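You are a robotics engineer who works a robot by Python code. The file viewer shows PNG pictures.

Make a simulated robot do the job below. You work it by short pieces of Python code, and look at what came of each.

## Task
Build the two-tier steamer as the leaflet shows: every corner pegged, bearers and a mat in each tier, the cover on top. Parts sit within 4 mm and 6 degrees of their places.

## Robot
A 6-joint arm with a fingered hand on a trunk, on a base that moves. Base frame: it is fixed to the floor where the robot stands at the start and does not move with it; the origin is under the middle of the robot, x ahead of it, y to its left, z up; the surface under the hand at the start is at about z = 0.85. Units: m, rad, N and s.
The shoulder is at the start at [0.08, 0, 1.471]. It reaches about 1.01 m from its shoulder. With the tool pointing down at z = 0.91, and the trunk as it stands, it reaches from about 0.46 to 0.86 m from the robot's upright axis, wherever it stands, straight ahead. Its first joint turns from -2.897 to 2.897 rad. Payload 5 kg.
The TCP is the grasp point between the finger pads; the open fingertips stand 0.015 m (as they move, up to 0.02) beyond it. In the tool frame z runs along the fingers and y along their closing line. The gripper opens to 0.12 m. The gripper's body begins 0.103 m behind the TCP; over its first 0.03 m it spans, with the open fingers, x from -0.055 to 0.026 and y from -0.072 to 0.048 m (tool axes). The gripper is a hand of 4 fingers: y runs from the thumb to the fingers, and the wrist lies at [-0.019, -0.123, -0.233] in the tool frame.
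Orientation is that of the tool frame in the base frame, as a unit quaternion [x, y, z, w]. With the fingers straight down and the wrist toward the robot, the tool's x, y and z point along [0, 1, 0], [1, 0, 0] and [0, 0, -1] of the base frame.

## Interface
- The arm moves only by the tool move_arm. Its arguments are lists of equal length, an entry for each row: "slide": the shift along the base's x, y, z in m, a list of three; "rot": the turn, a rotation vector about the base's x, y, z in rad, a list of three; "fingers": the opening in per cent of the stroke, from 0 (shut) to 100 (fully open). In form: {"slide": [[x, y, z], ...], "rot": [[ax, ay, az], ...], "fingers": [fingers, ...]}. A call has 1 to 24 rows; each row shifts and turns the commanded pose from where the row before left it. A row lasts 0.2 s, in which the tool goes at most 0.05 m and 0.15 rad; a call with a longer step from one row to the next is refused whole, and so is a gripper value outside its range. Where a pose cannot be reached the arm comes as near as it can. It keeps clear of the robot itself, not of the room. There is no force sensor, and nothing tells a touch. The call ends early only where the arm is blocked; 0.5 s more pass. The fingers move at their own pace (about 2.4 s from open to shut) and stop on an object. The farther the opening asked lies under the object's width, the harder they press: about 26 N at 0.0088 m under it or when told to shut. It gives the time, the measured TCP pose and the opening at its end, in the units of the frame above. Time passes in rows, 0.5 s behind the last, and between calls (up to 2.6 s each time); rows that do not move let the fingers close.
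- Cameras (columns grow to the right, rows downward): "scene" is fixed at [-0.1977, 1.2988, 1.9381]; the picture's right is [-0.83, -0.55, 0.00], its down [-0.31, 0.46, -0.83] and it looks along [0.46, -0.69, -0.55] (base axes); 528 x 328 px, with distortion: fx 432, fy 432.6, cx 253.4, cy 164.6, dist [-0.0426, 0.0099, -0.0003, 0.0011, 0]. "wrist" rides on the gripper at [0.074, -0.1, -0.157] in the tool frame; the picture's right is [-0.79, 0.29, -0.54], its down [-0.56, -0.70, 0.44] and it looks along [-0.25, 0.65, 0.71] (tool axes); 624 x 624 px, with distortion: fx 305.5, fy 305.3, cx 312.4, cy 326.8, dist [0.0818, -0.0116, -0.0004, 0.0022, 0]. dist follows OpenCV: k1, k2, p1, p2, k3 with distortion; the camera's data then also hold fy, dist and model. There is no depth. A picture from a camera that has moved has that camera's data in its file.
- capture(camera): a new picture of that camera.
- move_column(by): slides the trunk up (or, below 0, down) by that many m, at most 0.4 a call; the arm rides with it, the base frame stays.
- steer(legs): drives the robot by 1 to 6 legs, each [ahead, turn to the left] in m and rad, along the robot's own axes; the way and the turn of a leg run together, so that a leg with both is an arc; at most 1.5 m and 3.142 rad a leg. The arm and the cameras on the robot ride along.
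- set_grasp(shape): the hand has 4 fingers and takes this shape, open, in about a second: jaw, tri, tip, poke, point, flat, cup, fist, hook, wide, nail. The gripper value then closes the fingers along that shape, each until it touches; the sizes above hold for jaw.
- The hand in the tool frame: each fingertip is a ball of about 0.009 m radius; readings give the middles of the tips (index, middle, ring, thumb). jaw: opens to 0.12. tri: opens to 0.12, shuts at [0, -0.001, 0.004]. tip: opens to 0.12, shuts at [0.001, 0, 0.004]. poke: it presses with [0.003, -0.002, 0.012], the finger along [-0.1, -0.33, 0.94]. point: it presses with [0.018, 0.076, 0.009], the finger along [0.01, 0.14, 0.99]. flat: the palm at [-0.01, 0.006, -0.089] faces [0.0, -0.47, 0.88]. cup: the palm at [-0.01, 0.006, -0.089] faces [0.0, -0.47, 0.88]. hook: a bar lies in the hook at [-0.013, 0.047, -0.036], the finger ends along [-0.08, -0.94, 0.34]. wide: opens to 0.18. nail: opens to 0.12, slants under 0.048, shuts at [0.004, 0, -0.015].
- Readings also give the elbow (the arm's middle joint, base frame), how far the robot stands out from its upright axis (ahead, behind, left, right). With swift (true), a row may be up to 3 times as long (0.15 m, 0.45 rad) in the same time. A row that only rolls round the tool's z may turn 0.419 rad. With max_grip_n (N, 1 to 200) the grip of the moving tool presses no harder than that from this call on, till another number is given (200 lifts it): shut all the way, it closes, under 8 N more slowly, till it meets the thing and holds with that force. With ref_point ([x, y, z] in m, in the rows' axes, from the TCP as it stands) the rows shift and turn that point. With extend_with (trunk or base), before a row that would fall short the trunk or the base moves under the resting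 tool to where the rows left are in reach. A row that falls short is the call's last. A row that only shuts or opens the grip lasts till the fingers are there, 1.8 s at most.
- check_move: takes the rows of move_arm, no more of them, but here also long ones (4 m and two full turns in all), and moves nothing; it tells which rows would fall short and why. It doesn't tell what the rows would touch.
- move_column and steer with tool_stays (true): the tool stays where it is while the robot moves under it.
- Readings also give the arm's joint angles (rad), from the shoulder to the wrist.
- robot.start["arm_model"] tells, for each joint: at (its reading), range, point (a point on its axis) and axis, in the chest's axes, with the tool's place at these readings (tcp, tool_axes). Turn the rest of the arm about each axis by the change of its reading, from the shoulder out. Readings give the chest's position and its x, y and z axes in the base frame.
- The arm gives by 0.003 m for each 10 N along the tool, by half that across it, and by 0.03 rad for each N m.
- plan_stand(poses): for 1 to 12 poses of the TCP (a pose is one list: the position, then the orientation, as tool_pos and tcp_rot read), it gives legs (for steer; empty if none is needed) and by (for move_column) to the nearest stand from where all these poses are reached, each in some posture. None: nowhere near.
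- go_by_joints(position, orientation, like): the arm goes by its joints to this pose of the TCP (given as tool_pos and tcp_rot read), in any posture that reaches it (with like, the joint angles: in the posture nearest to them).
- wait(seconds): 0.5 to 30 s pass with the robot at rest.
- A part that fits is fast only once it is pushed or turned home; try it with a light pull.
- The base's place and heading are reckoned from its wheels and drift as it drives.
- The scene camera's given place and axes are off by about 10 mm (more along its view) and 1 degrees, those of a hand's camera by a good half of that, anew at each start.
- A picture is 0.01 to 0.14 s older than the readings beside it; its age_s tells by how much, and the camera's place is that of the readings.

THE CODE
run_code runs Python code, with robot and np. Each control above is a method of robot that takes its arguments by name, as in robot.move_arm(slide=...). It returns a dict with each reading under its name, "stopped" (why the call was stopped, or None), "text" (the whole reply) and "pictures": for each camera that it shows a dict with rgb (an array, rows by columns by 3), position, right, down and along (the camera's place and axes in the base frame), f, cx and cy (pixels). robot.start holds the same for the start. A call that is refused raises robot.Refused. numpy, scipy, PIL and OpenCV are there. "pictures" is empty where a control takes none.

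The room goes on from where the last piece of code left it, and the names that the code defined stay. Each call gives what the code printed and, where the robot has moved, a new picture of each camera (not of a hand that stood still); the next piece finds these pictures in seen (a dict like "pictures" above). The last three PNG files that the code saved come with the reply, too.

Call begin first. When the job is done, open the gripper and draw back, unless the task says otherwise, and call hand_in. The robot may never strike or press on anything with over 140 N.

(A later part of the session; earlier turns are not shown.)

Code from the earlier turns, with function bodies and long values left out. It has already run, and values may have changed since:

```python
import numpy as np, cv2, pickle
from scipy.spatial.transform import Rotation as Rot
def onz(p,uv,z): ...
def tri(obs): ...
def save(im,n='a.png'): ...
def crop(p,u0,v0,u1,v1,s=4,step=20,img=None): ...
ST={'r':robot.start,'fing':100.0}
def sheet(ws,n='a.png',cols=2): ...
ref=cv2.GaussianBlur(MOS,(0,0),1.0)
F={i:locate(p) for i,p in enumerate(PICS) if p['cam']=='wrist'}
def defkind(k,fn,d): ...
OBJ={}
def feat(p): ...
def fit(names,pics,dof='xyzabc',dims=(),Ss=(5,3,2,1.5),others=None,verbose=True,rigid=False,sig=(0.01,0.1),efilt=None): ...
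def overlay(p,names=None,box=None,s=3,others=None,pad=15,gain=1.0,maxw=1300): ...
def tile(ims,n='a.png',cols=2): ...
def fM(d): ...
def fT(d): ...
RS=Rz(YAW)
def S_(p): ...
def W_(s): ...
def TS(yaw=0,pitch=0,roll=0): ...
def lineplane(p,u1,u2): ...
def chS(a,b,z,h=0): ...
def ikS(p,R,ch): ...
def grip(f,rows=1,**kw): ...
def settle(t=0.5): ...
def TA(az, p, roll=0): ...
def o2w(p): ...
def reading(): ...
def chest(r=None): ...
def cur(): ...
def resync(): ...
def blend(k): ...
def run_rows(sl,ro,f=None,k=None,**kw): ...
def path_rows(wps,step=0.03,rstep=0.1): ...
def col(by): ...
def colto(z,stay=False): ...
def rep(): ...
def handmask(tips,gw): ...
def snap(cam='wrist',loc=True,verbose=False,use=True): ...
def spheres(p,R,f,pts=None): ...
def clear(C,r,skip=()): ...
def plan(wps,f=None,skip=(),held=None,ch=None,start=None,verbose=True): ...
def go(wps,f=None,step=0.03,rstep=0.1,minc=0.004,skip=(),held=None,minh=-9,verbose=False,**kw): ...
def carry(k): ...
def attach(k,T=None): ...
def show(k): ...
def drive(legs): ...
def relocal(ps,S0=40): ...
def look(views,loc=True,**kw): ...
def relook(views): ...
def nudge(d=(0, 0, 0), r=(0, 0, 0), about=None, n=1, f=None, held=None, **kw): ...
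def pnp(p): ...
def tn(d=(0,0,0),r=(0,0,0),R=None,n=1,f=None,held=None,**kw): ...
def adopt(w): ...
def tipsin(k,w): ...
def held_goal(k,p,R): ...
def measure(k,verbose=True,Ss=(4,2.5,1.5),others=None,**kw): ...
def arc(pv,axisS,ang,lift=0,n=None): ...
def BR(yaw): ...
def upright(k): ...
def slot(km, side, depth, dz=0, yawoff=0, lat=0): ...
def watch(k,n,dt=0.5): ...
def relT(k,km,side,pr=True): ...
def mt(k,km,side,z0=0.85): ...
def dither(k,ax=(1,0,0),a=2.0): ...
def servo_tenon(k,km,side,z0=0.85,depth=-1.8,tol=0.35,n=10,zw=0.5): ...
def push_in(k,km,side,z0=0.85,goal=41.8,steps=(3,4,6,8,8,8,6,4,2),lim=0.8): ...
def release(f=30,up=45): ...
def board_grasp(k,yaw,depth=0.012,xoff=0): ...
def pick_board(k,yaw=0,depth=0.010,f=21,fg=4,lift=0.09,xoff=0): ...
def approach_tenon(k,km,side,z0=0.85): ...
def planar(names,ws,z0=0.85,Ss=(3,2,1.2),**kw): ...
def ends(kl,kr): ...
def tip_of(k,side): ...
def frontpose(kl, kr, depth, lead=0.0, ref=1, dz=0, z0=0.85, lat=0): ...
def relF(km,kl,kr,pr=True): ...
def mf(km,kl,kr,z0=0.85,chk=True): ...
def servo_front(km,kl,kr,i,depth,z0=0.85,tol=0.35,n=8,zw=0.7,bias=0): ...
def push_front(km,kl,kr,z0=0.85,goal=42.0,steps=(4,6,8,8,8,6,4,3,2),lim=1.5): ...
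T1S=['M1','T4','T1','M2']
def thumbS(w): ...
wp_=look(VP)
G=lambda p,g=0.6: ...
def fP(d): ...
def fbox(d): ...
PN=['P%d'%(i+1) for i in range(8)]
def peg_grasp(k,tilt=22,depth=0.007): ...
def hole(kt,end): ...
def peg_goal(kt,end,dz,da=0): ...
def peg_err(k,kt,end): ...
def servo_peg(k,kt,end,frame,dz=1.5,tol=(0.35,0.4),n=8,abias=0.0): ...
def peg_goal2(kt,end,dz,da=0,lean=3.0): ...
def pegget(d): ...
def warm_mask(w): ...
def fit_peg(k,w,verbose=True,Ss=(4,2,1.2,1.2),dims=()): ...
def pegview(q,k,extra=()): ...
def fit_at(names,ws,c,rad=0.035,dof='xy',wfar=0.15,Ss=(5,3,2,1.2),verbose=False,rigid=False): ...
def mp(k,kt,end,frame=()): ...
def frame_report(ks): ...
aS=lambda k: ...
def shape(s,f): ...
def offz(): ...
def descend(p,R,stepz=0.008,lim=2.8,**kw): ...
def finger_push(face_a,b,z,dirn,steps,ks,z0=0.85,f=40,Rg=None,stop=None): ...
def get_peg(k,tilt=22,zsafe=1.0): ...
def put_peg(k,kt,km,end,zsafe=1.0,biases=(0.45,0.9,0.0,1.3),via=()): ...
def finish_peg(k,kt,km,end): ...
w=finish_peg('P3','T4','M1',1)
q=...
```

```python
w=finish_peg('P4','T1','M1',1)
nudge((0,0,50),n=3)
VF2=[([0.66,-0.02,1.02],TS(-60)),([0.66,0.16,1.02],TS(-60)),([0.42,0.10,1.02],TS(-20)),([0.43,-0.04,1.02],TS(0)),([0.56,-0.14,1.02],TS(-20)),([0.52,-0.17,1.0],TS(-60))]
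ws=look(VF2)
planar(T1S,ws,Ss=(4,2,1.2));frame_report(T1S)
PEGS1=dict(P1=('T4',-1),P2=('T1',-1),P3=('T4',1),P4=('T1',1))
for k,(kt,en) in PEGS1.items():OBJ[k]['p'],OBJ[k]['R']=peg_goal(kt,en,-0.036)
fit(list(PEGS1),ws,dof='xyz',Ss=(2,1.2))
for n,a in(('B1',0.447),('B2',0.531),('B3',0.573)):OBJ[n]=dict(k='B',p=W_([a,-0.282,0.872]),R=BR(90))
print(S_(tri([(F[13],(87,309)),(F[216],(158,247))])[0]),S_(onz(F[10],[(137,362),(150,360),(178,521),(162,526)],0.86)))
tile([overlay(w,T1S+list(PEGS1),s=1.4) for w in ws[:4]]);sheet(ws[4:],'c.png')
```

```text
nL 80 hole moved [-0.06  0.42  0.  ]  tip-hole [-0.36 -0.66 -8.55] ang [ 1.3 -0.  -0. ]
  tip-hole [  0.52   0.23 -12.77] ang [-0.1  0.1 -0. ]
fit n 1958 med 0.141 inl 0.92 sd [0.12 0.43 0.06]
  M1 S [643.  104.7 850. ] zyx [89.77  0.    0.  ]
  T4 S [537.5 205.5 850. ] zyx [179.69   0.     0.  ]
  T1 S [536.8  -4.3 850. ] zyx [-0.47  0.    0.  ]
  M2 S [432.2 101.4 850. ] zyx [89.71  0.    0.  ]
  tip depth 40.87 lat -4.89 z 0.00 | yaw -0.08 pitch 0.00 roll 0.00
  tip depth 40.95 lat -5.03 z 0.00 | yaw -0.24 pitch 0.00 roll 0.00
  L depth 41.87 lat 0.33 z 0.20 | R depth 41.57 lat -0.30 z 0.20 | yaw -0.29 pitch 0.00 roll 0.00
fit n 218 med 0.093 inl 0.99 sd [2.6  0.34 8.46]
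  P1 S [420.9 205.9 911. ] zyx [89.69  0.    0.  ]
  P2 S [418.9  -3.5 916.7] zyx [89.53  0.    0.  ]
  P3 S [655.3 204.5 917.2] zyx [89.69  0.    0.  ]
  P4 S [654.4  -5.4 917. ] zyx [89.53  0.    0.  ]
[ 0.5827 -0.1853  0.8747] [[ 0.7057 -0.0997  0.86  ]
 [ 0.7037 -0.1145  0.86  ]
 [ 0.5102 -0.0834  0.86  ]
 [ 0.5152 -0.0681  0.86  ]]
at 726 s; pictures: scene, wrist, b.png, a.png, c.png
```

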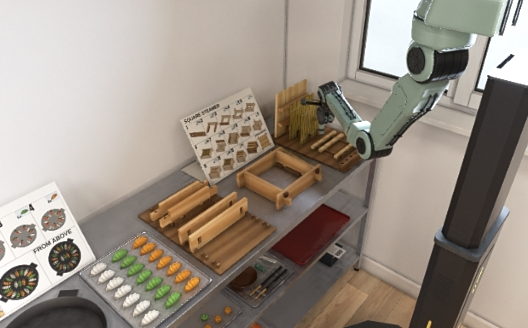

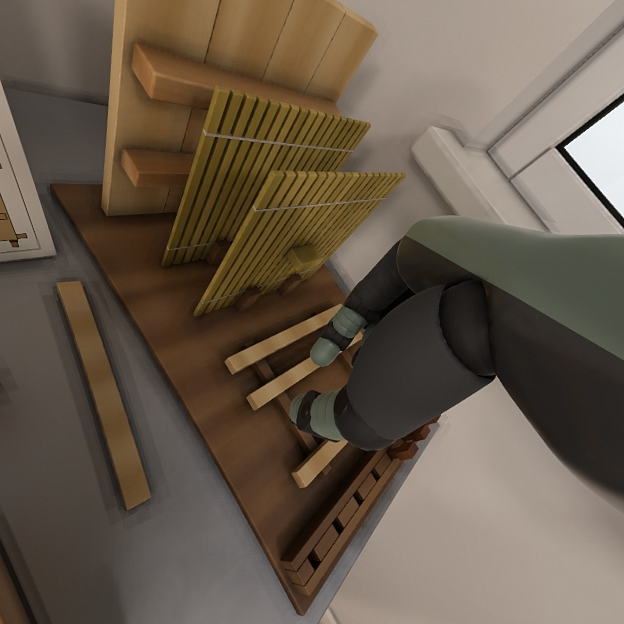

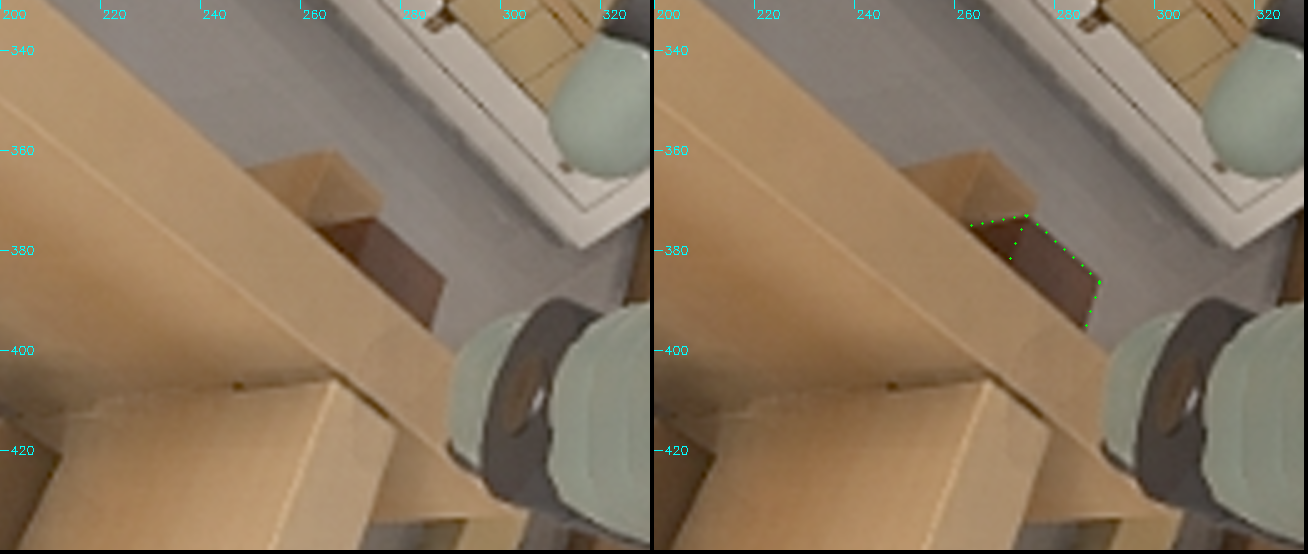

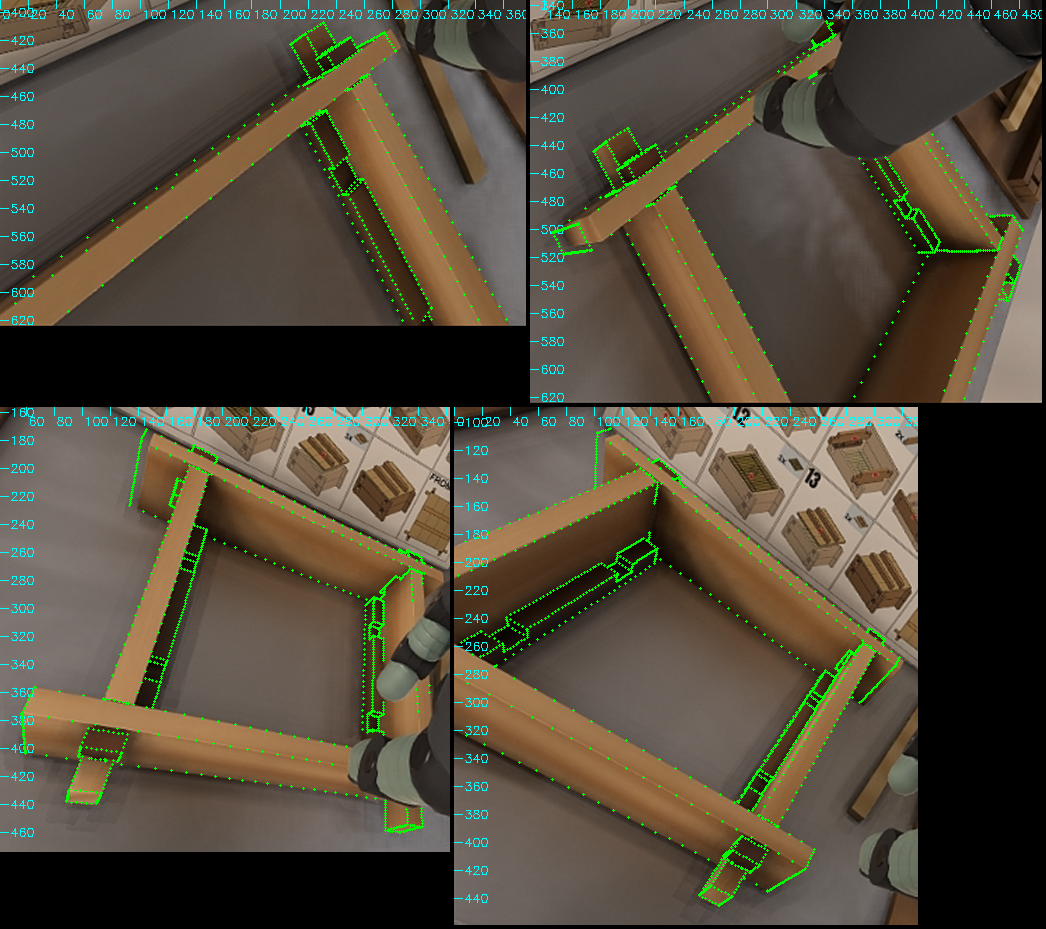

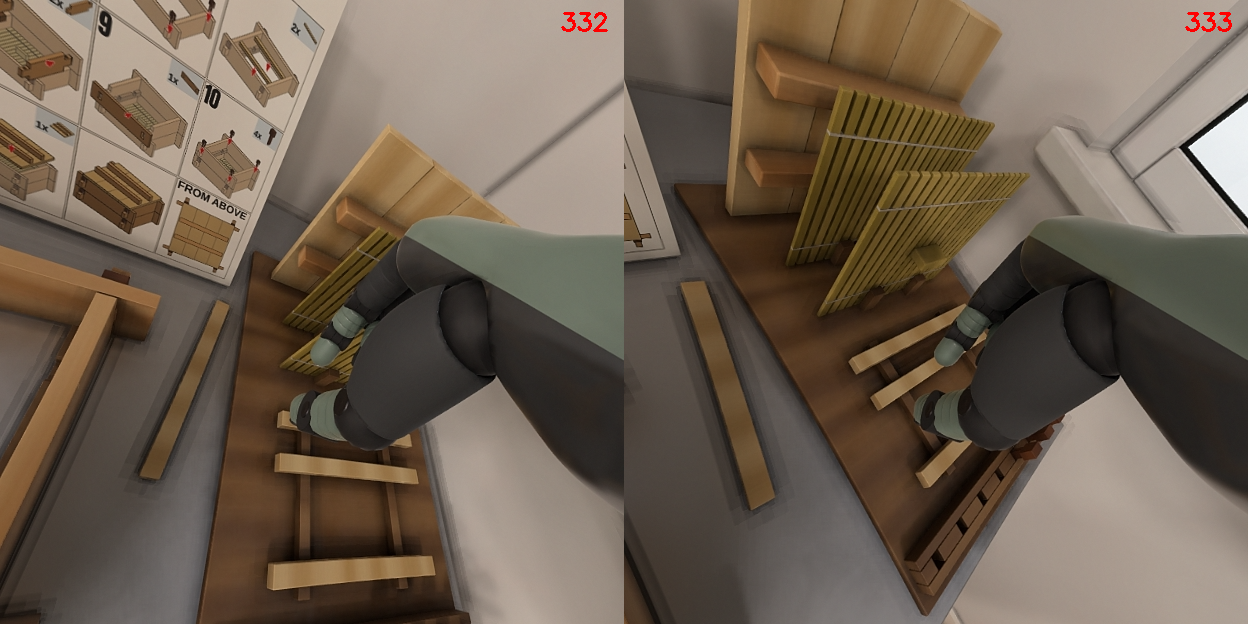

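```python
OBJ['M1']['p']=W_([0.643,0.0998,0.85]);planar(T1S,ws,Ss=(3,2,1.2));frame_report(T1S)
for k,(kt,en) in PEGS1.items():OBJ[k]['p'],OBJ[k]['R']=peg_goal(kt,en,-0.036)
RP=wp_+[F[13],F[12],F[11],ws[4],ws[5]]
for n,a in(('B1',0.4465),('B2',0.5315),('B3',0.574)):OBJ[n]=dict(k='B',p=W_([a,-0.282,0.872]),R=BR(90))
OBJ['B4']=dict(k='B',p=W_([0.6087,-0.0914,0.85]),R=BR(-9.3))
fit('B4',[F[10],F[14],F[15],F[24],F[214],ws[3],ws[4],ws[5]],dof='xyc',dims=[('B',k) for k in 'LWH'],Ss=(4,3,2,1.2))
fit(['B1','B2','B3'],RP,dof='xyzc',Ss=(5,3,2,1.2))
def fmat(d):
    return [[-d['L']/2,d['L']/2,-d['W']/2,d['W']/2,0,d['H']],[-d['hl']/2,d['hl']/2,-d['hw']/2,d['hw']/2,d['H'],d['hh']]],[]
defkind('Mat',fmat,dict(L=0.186,W=0.186,H=0.005,hl=0.034,hw=0.012,hh=0.025,r=0.0))
def fcov(d):
    return [[-d['L']/2,d['L']/2,-d['W']/2,d['W']/2,0,d['H']],[-d['bl']/2,d['bl']/2,d['b0'],d['b1'],d['H'],d['bh']],[-d['bl']/2,d['bl']/2,-d['b1'],-d['b0'],d['H'],d['bh']]],[]
defkind('Cov',fcov,dict(L=0.23,W=0.23,H=0.01,bl=0.22,b0=0.031,b1=0.049,bh=0.035,r=0.0))
RST=RS@np.array([[0,0,-1],[-1,0,0],[0,1,0.]])  # x=-b, y=up, z=-a
print(np.linalg.det(RST))
OBJ['Mat1']=dict(k='Mat',p=W_([0.644,-0.282,0.953]),R=RST.copy());OBJ['Mat2']=dict(k='Mat',p=W_([0.714,-0.282,0.953]),R=RST.copy());OBJ['Cov']=dict(k='Cov',p=W_([0.786,-0.282,0.976]),R=RST.copy())
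tile([overlay(ws[5],['Mat1','Mat2','Cov'],s=2.3),overlay(F[216],['Mat1','Mat2','Cov'],s=2.3),overlay(F[11],['Mat1','Mat2','Cov'],s=2.3),overlay(F[214],['B1','B2','B3','B4'],s=2.3)])
```

```text
fit n 2119 med 0.137 inl 0.93 sd [0.07 0.08 0.03]
  M1 S [642.9  99.3 850. ] zyx [89.68  0.    0.  ]
  T4 S [537.6 205.5 850. ] zyx [179.69   0.     0.  ]
  T1 S [536.8  -4.3 850. ] zyx [-0.47  0.    0.  ]
  M2 S [432.2 101.4 850. ] zyx [89.71  0.    0.  ]
  tip depth 40.80 lat 0.56 z 0.00 | yaw 0.01 pitch 0.00 roll 0.00
  tip depth 41.19 lat 0.43 z 0.00 | yaw -0.15 pitch 0.00 roll 0.00
  L depth 41.84 lat 0.33 z 0.20 | R depth 41.56 lat -0.30 z 0.20 | yaw -0.29 pitch 0.00 roll 0.00
fit n 692 med 0.213 inl 0.82 sd [0.18 0.11 0.05]
  B4 S [608.9 -91.8 850. ] zyx [-9.12  0.    0.  ]
{'B.L': np.float64(193.2), 'B.W': np.float64(15.3), 'B.H': np.float64(11.59)}
fit n 2591 med 0.197 inl 0.87 sd [0.07 0.12 0.19 0.06]
  B1 S [ 445.9 -281.7  870. ] zyx [90.06  0.    0.  ]
  B2 S [ 529.9 -281.8  870. ] zyx [90.04  0.    0.  ]
  B3 S [ 572.  -281.7  870. ] zyx [90.08  0.    0.  ]
1.0
at 726 s; pictures: a.png
```

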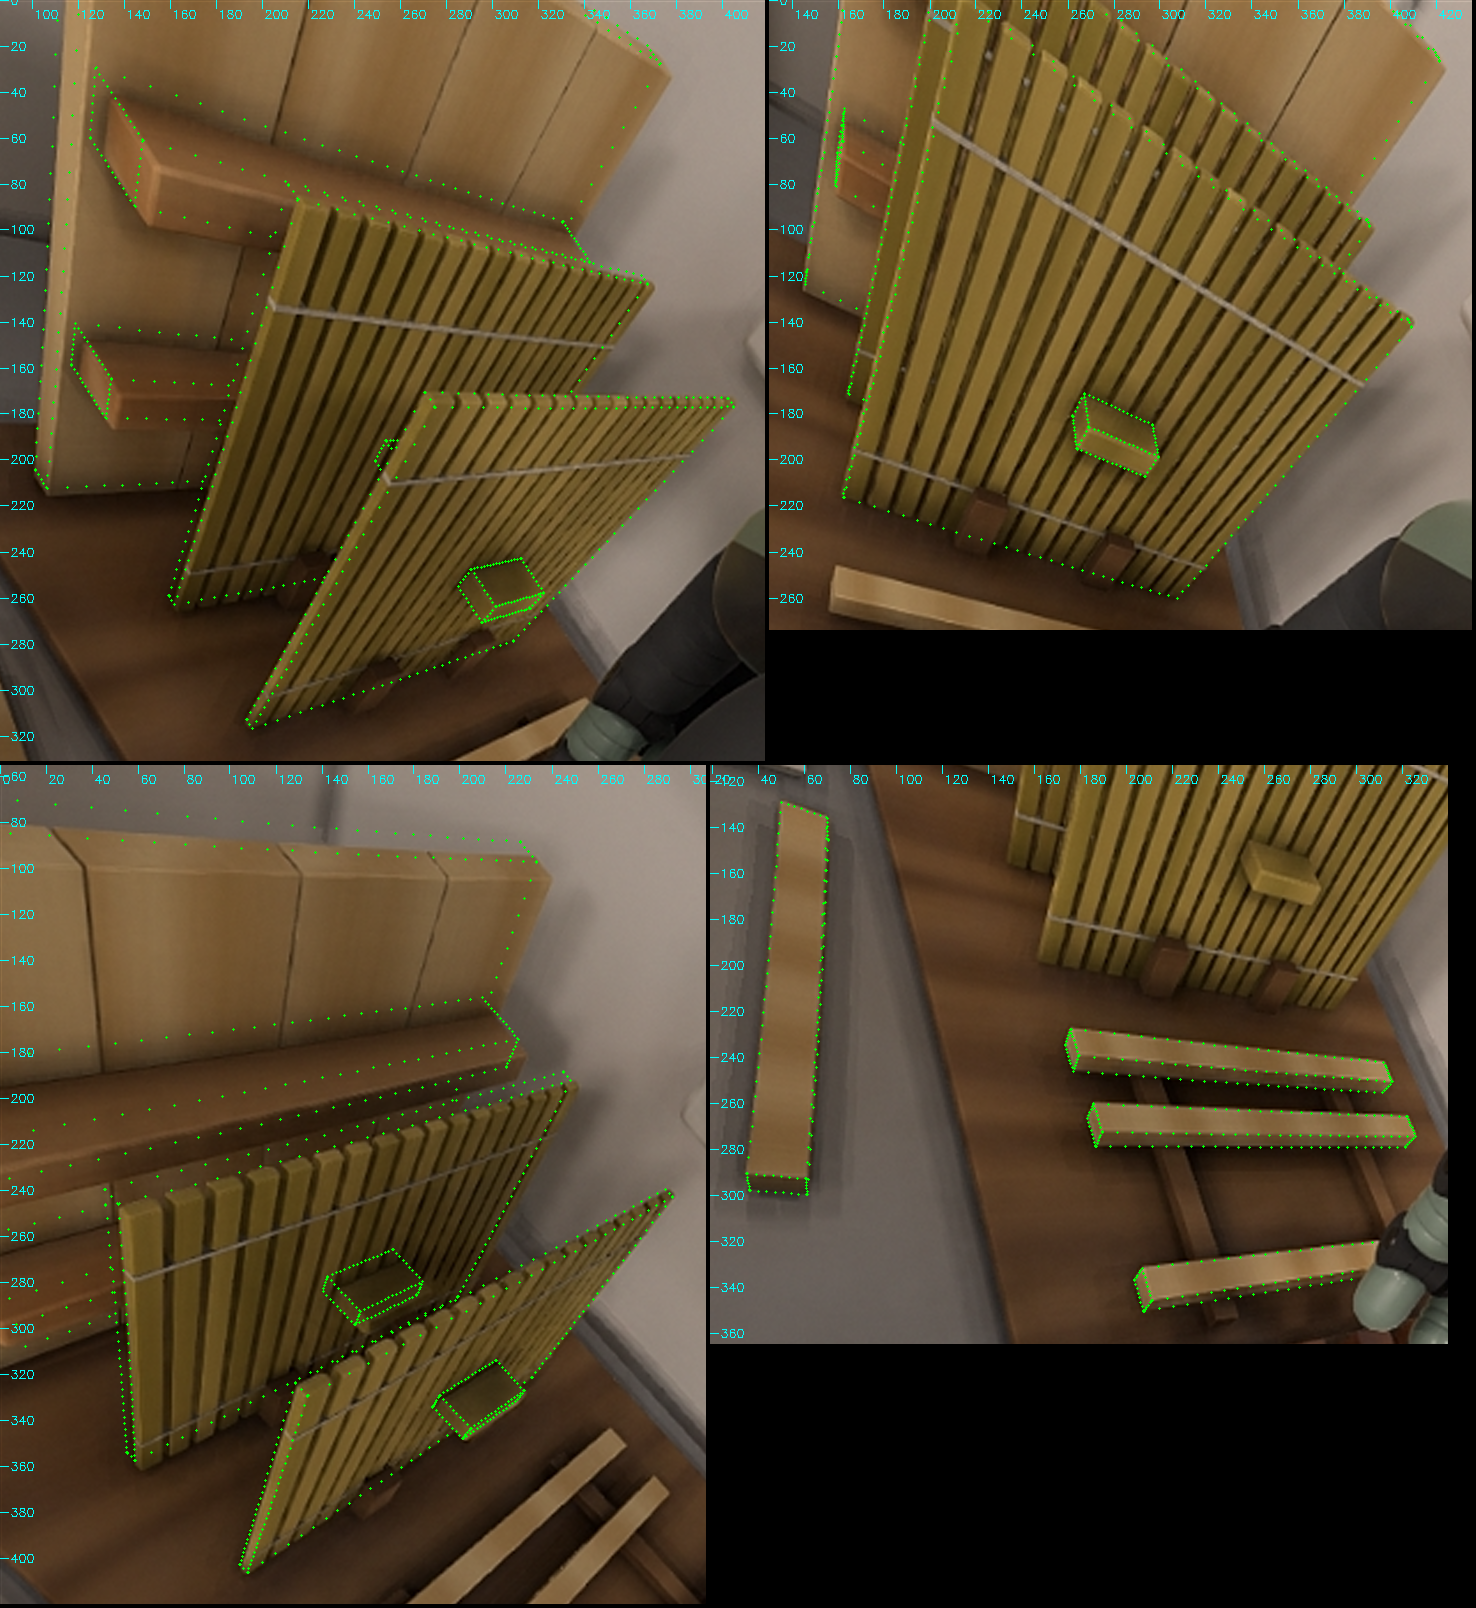

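```python
OBJ['Mat2']['p']+=W_([-0.004,0,0]);OBJ['Cov']['p']+=W_([-0.004,0,-0.002])
RP2=RP+[F[10],F[24],F[14],F[0],F[98]]
fit(['Mat1','Mat2'],RP2,dof='xyz',Ss=(4,2))
fit(['Mat1','Mat2'],RP2,dims=[('Mat',k) for k in 'L W H hl hw hh'.split()],Ss=(2.5,1.5,1.2))
fit('Cov',RP2,dof='xyz',Ss=(7,4,2))
fit('Cov',RP2,dims=[('Cov',k) for k in 'L W H bl b0 b1 bh'.split()],Ss=(4,2.5,1.5,1.2))
fit(['B1','B2','B3','B4'],RP2,dof='xyzc',dims=[('B',k) for k in 'LWH'],Ss=(1.5,1.2))
tile([overlay(ws[5],['Mat1','Mat2','Cov'],s=2.3),overlay(F[11],['Mat1','Mat2','Cov'],s=2.3)])
```

```text
fit n 3869 med 0.324 inl 0.67 sd [0.07 0.08 0.08]
  Mat1 S [ 642.9 -281.2  954.4] zyx [-90.   0.  90.]
  Mat2 S [ 707.8 -281.2  954.2] zyx [-90.   0.  90.]
fit n 3295 med 0.214 inl 0.87 sd [0.1  0.09 0.1  0.06 0.05 0.05]
  Mat1 S [ 642.4 -281.5  954.7] zyx [-90.01  -0.01  89.97]
  Mat2 S [ 707.4 -281.6  954.4] zyx [-89.95   0.01  90.04]
{'Mat.L': np.float64(187.1), 'Mat.W': np.float64(185.68), 'Mat.H': np.float64(3.93), 'Mat.hl': np.float64(34.26), 'Mat.hw': np.float64(11.58), 'Mat.hh': np.float64(25.48)}
fit n 2114 med 0.388 inl 0.65 sd [0.12 0.09 0.08]
  Cov S [ 777.9 -281.4  976.5] zyx [-90.   0.  90.]
fit n 1946 med 0.136 inl 0.95 sd [0.15 0.12 0.13 0.04 0.07 0.06]
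  Cov S [ 780.6 -281.7  976.2] zyx [-89.83   0.06  91.26]
{'Cov.L': np.float64(230.73), 'Cov.W': np.float64(230.67), 'Cov.H': np.float64(11.8), 'Cov.bl': np.float64(219.14), 'Cov.b0': np.float64(31.71), 'Cov.b1': np.float64(48.16), 'Cov.bh': np.float64(37.53)}
fit n 4337 med 0.155 inl 0.9 sd [0.07 0.15 0.18 0.06]
  B1 S [ 445.9 -281.9  870.3] zyx [90.04  0.    0.  ]
  B2 S [ 529.9 -281.9  870.4] zyx [90.04  0.    0.  ]
  B3 S [ 571.9 -281.8  870.4] zyx [90.05  0.    0.  ]
  B4 S [609.2 -92.  849.9] zyx [-9.15  0.    0.  ]
{'B.L': np.float64(193.6), 'B.W': np.float64(15.67), 'B.H': np.float64(10.92)}
at 726 s; pictures: a.png
```

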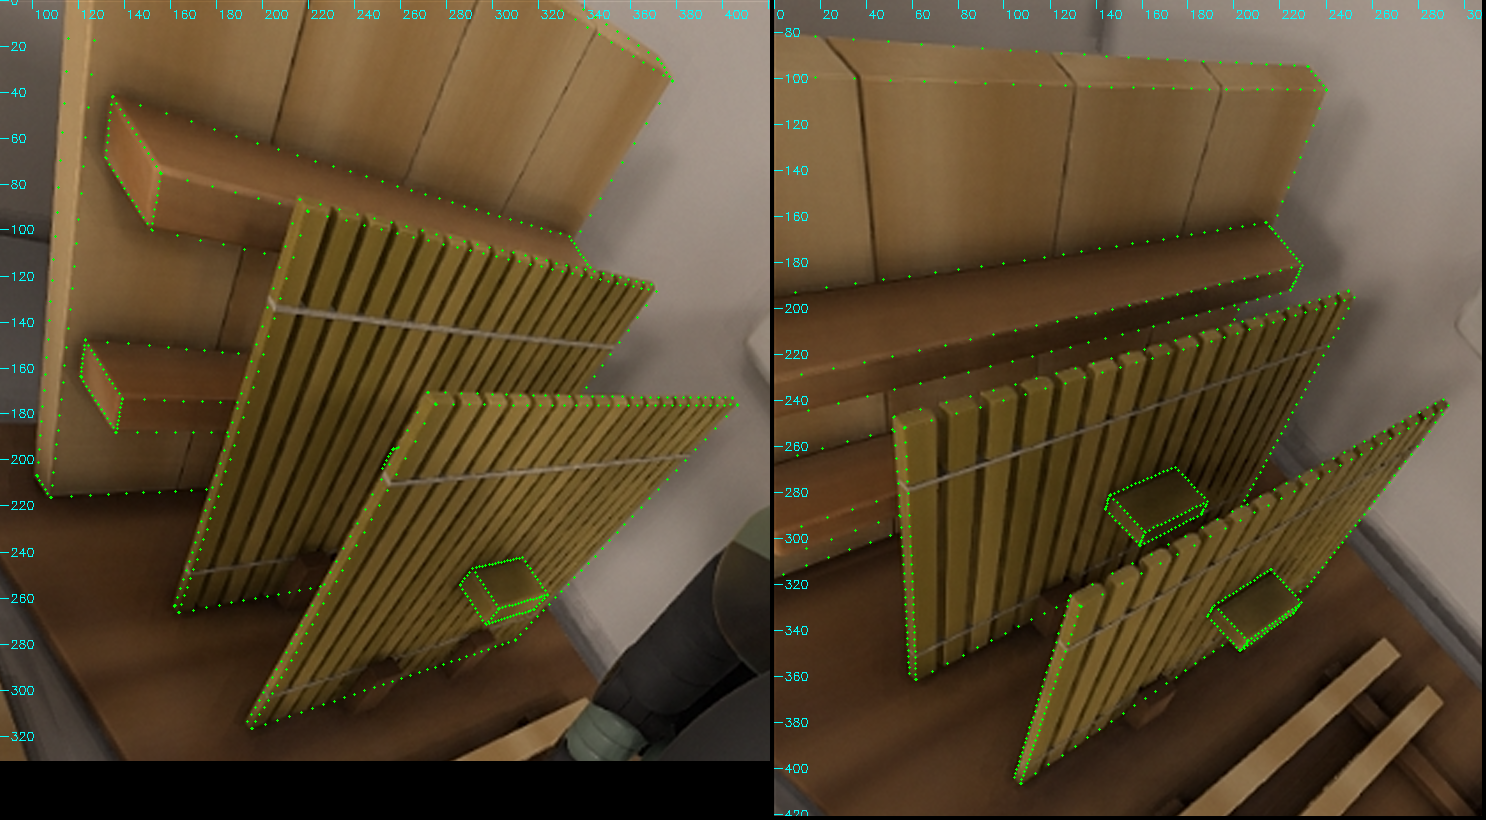

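```python
import inspect
import types
out=[]
for n,f in list(globals().items()):
    if isinstance(f,types.FunctionType) and n not in ['TS','TA','nudge','descend','grip','shape','release','measure','held_goal']:
        if n=='push_front':break
        try:
            s=inspect.getsource(f)
            if s.lstrip().startswith('def '+n) : out.append(s.strip())
            else: out.append('## %s%s'%(n,inspect.signature(f)))
        except Exception as e:
            out.append('## %s%s'%(n,inspect.signature(f)))
txt='\n'.join(out);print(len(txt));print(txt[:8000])
```

```text
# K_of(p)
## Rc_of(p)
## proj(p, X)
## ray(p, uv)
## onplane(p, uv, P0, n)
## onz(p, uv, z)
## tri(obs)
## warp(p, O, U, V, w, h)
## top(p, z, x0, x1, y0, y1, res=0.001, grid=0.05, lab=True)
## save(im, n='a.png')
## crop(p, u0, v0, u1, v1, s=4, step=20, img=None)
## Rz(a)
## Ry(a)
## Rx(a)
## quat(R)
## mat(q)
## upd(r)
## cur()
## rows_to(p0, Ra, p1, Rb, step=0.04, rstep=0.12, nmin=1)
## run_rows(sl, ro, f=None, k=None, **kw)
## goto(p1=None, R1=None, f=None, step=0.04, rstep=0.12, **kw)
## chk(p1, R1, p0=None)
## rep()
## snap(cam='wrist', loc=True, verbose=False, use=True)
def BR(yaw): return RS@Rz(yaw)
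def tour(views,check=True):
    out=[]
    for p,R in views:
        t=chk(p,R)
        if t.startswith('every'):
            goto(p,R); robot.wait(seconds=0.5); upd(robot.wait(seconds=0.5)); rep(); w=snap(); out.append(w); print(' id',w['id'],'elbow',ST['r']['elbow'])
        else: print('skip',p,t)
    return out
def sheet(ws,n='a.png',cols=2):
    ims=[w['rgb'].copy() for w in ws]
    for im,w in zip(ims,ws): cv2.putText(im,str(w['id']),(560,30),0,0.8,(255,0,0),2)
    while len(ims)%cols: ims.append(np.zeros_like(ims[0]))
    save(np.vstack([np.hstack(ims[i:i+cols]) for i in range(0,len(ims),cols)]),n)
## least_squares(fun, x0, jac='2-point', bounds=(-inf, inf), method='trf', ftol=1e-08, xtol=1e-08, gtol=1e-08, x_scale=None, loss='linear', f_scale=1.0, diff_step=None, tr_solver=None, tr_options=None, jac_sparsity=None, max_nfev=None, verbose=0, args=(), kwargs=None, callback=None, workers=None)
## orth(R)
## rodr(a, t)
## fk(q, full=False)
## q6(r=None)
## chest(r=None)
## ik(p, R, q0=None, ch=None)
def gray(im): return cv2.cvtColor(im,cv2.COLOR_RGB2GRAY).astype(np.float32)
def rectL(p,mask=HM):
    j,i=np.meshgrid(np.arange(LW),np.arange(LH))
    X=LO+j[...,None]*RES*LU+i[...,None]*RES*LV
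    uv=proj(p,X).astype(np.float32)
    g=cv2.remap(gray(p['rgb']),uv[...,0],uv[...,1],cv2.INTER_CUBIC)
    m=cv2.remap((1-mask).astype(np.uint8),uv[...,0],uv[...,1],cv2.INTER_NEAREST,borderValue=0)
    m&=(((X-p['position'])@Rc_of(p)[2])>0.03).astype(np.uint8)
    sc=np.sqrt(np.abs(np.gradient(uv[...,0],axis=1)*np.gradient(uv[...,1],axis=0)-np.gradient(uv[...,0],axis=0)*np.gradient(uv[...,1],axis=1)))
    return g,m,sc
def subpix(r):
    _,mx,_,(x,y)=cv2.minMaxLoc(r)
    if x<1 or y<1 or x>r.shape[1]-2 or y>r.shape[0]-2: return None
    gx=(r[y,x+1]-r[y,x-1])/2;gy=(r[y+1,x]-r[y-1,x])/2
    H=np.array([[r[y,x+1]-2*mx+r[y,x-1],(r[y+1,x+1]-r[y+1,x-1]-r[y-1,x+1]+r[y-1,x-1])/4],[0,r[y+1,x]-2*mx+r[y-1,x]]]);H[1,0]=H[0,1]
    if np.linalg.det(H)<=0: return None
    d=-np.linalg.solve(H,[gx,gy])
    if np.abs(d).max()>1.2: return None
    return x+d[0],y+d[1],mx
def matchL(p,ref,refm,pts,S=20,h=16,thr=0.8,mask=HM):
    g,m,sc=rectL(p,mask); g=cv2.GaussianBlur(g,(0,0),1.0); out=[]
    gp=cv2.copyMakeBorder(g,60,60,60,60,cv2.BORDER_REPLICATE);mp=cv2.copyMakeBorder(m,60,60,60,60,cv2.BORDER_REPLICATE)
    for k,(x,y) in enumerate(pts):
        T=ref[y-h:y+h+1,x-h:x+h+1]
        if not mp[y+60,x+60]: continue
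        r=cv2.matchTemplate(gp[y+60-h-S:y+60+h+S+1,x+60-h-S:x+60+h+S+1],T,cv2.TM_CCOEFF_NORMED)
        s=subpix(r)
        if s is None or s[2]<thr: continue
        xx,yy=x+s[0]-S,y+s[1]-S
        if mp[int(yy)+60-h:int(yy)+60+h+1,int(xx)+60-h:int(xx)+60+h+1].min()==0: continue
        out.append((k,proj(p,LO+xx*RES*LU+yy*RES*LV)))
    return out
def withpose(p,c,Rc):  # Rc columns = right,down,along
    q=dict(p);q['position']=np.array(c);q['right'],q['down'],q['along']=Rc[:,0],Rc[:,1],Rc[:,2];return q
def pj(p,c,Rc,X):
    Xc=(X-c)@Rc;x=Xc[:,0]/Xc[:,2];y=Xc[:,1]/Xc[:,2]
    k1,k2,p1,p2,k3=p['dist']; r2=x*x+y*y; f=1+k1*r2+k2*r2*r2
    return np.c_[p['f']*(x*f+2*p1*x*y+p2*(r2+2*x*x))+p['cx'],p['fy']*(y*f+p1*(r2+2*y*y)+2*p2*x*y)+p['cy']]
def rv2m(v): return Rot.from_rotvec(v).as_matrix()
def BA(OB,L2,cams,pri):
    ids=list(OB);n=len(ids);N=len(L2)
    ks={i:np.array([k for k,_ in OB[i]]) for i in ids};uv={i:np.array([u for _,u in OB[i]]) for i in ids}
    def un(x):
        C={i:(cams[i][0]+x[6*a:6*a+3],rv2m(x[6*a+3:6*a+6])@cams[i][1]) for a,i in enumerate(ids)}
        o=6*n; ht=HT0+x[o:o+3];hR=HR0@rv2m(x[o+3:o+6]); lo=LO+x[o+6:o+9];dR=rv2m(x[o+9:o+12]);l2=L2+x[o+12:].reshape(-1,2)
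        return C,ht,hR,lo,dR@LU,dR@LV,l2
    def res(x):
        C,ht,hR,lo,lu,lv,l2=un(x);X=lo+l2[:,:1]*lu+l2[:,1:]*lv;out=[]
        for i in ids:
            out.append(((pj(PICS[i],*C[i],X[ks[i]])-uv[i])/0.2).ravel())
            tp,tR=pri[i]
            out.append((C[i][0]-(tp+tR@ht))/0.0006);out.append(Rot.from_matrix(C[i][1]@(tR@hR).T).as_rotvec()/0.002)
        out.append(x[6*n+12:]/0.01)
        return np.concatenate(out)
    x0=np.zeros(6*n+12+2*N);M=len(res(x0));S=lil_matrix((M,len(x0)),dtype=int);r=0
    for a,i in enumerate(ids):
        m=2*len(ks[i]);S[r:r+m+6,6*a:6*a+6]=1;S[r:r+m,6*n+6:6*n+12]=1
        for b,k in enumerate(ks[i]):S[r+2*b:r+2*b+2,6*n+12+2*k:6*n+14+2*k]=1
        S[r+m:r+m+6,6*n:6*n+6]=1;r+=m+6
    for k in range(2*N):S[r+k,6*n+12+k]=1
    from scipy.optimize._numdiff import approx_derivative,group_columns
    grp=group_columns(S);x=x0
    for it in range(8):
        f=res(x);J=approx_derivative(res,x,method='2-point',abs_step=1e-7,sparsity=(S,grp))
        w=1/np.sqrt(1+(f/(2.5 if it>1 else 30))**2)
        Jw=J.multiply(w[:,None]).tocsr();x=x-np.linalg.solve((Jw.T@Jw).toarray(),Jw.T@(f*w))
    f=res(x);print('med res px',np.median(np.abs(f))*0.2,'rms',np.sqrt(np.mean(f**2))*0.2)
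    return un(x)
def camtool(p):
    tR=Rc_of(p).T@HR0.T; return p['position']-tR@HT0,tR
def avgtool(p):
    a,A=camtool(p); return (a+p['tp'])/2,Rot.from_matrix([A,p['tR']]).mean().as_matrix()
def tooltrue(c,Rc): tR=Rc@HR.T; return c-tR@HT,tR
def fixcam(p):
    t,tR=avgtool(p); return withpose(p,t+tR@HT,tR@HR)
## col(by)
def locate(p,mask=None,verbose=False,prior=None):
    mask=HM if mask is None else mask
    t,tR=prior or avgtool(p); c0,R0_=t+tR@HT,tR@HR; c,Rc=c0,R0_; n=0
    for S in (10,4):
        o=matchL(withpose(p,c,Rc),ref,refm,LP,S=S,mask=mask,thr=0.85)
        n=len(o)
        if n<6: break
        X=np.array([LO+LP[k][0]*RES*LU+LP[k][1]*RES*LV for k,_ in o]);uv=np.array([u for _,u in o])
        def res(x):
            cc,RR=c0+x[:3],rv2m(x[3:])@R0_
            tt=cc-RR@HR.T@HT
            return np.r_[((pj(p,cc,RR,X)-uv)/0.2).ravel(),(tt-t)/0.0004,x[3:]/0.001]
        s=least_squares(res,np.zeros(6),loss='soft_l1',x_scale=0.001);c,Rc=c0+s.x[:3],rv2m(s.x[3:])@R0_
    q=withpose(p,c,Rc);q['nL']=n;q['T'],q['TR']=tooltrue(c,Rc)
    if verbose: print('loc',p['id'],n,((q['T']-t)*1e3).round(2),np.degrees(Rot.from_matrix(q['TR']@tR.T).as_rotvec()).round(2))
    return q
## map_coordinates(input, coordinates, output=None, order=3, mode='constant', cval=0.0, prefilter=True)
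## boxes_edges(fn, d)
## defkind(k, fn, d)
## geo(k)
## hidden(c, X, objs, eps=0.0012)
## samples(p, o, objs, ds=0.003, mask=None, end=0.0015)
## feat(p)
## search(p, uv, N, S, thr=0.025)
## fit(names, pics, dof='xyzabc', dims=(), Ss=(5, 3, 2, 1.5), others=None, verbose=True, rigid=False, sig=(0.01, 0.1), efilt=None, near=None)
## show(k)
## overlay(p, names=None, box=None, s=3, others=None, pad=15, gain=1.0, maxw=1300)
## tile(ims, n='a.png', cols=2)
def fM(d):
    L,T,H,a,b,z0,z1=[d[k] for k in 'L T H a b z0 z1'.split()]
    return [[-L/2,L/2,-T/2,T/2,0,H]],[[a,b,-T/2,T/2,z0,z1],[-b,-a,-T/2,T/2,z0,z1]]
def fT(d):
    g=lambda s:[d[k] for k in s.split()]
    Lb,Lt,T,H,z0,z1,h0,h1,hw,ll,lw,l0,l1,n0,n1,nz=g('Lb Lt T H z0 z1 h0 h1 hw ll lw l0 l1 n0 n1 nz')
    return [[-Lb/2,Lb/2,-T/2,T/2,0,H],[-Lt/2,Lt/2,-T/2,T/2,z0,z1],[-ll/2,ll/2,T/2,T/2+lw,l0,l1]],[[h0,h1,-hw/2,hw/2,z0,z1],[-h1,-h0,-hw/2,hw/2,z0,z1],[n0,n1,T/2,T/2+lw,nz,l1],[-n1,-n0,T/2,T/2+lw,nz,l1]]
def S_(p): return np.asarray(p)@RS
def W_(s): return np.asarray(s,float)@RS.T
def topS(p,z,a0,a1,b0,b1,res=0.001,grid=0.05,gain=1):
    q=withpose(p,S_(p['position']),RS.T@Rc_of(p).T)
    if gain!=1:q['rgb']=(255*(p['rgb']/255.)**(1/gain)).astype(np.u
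at 726 s; pictures: none, as the robot has not moved
```

```python
for k,o in OBJ.items(): print(k,{a:(b if isinstance(b,str) else '') for a,b in o.items()},(S_(o['p'])*1e3).round(1),Rot.from_matrix(RS.T@o['R']).as_euler('xyz',degrees=True).round(1))
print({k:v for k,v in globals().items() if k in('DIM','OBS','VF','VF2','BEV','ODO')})
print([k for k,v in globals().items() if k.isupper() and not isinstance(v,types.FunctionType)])
```

```text
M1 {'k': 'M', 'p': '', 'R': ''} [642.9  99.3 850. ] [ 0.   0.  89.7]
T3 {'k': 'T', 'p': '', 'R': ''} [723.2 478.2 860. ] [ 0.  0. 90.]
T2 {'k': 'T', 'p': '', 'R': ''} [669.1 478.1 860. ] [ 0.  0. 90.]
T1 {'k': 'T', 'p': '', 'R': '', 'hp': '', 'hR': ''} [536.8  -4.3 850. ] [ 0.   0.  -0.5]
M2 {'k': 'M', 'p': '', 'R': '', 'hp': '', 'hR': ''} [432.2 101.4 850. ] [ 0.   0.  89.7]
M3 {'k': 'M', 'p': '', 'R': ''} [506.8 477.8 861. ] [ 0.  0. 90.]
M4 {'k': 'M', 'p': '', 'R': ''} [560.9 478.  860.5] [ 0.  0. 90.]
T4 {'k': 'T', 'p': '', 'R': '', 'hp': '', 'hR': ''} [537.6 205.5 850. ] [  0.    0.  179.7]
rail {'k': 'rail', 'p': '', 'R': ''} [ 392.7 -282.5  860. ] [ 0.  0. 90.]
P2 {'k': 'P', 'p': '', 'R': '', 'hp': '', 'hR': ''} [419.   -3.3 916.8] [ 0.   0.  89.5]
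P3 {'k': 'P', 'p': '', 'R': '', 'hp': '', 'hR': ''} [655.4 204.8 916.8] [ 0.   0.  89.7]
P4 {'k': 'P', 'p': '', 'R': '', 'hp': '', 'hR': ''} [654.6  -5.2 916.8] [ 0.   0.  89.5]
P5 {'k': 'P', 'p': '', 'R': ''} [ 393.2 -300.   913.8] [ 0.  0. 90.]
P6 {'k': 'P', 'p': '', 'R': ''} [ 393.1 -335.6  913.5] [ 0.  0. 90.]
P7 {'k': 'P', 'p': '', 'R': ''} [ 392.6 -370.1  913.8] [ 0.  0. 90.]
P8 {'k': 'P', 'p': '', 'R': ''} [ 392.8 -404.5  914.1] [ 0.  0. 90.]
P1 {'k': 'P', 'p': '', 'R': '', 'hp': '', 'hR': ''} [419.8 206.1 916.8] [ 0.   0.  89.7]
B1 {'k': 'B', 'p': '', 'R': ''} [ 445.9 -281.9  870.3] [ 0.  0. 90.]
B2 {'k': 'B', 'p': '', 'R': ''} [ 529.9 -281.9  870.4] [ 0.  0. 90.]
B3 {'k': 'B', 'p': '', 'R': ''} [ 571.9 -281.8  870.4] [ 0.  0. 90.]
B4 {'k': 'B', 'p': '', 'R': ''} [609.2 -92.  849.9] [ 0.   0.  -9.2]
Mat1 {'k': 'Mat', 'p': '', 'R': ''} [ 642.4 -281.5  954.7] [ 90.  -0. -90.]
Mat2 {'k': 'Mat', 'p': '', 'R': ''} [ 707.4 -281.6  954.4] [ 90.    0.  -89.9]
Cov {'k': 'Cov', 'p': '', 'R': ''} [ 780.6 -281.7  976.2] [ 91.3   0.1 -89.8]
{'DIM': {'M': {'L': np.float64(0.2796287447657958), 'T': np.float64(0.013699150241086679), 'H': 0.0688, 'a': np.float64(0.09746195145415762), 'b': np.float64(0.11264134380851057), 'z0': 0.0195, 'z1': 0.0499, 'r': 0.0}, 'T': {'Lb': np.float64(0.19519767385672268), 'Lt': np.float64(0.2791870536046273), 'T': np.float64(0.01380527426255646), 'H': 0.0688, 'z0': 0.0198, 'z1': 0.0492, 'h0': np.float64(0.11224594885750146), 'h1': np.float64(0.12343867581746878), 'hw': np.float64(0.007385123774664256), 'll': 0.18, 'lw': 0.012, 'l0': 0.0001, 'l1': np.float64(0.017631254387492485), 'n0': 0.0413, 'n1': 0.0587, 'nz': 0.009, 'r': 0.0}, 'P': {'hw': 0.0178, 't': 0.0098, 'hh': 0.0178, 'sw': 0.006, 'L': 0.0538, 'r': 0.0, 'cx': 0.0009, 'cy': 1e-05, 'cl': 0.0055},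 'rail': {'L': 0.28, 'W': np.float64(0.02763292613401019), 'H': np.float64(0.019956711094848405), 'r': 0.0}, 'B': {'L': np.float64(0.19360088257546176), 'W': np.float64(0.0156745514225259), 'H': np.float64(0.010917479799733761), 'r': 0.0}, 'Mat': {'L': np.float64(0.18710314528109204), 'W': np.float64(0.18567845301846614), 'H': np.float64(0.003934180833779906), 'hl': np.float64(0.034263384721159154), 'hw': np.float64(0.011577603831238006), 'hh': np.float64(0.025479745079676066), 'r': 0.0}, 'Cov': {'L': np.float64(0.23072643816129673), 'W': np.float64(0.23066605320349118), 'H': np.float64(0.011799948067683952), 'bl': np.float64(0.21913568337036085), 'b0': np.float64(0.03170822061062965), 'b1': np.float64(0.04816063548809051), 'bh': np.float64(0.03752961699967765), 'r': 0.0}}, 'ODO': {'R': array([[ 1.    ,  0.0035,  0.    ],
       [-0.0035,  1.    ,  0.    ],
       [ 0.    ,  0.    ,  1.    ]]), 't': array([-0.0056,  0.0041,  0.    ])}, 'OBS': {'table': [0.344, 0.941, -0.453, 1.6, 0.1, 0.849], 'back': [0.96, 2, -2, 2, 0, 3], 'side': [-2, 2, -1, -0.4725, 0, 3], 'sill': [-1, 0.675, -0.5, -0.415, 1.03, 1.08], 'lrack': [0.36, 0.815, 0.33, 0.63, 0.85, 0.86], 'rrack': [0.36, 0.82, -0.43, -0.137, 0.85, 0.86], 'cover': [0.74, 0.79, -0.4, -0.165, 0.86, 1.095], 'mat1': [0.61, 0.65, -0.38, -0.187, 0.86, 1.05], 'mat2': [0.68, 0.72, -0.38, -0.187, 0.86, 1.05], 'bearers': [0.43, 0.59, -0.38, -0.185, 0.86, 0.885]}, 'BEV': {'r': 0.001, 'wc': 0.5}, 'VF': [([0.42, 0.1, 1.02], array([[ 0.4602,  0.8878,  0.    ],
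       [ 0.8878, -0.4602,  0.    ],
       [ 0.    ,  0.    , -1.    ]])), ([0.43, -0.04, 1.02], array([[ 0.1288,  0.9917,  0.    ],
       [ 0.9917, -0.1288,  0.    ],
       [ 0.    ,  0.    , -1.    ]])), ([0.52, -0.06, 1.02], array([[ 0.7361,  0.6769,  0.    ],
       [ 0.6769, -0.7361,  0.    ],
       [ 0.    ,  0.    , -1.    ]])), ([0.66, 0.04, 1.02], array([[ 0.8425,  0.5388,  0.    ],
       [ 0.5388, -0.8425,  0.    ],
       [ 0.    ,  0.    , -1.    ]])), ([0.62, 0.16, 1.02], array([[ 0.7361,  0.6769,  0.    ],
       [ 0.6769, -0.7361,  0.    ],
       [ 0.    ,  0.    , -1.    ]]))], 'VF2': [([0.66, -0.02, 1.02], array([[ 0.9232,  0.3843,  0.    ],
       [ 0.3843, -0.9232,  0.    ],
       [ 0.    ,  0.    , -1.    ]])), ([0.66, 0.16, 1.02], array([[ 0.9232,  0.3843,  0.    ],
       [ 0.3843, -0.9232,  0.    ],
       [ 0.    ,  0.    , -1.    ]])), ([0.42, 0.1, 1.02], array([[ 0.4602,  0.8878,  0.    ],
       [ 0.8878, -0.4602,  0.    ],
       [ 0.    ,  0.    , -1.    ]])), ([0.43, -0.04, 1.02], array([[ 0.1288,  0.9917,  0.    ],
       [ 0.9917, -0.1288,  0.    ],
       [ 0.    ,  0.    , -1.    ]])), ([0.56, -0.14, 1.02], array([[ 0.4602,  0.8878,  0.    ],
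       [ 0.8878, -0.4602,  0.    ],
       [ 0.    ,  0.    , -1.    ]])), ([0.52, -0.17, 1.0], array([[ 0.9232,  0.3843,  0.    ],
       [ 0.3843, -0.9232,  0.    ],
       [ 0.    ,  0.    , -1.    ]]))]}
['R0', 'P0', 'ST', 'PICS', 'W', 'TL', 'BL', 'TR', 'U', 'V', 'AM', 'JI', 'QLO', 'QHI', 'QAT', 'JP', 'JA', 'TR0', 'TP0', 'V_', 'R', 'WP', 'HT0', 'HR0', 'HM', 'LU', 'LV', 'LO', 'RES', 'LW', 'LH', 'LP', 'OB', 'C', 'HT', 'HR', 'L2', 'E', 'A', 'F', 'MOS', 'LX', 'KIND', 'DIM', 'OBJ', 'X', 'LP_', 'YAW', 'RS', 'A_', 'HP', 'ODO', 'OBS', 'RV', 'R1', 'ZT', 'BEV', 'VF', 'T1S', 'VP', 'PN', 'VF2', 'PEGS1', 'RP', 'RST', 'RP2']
at 726 s; pictures: none, as the robot has not moved
```

```python
w=snap();print(w['nL']);save(w['rgb'],'a.png')
s=robot.capture(camera='scene')['pictures']['scene'];save(cv2.resize(s['rgb'],None,fx=2.5,fy=2.5,interpolation=cv2.INTER_CUBIC),'b.png')
r_=np.clip(ref,0,255).astype(np.uint8);print(r_.shape);save(np.dstack([r_]*3),'c.png')
rep();print(ST['r'].keys())
```

```text
1
(594, 840)
t 726.3 S [ 518.7 -169.  1001.1] rv [  0.11  -0.2  -60.05] w 0.0247 q [ 0.52   0.412  1.377 -0.321 -1.222  0.539] cz 1.555 stop None
dict_keys(['stopped', 'text', 'clock', 'tool_pos', 'tcp_rot', 'grip_width', 'shape', 'fingertips', 'joint angles', 'elbow', 'trunk travel left (down, up)', 'robot x, y, heading', 'stands out', 'chest position', 'chest axes', 'pictures'])
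at 726 s; pictures: a.png, b.png, c.png
```

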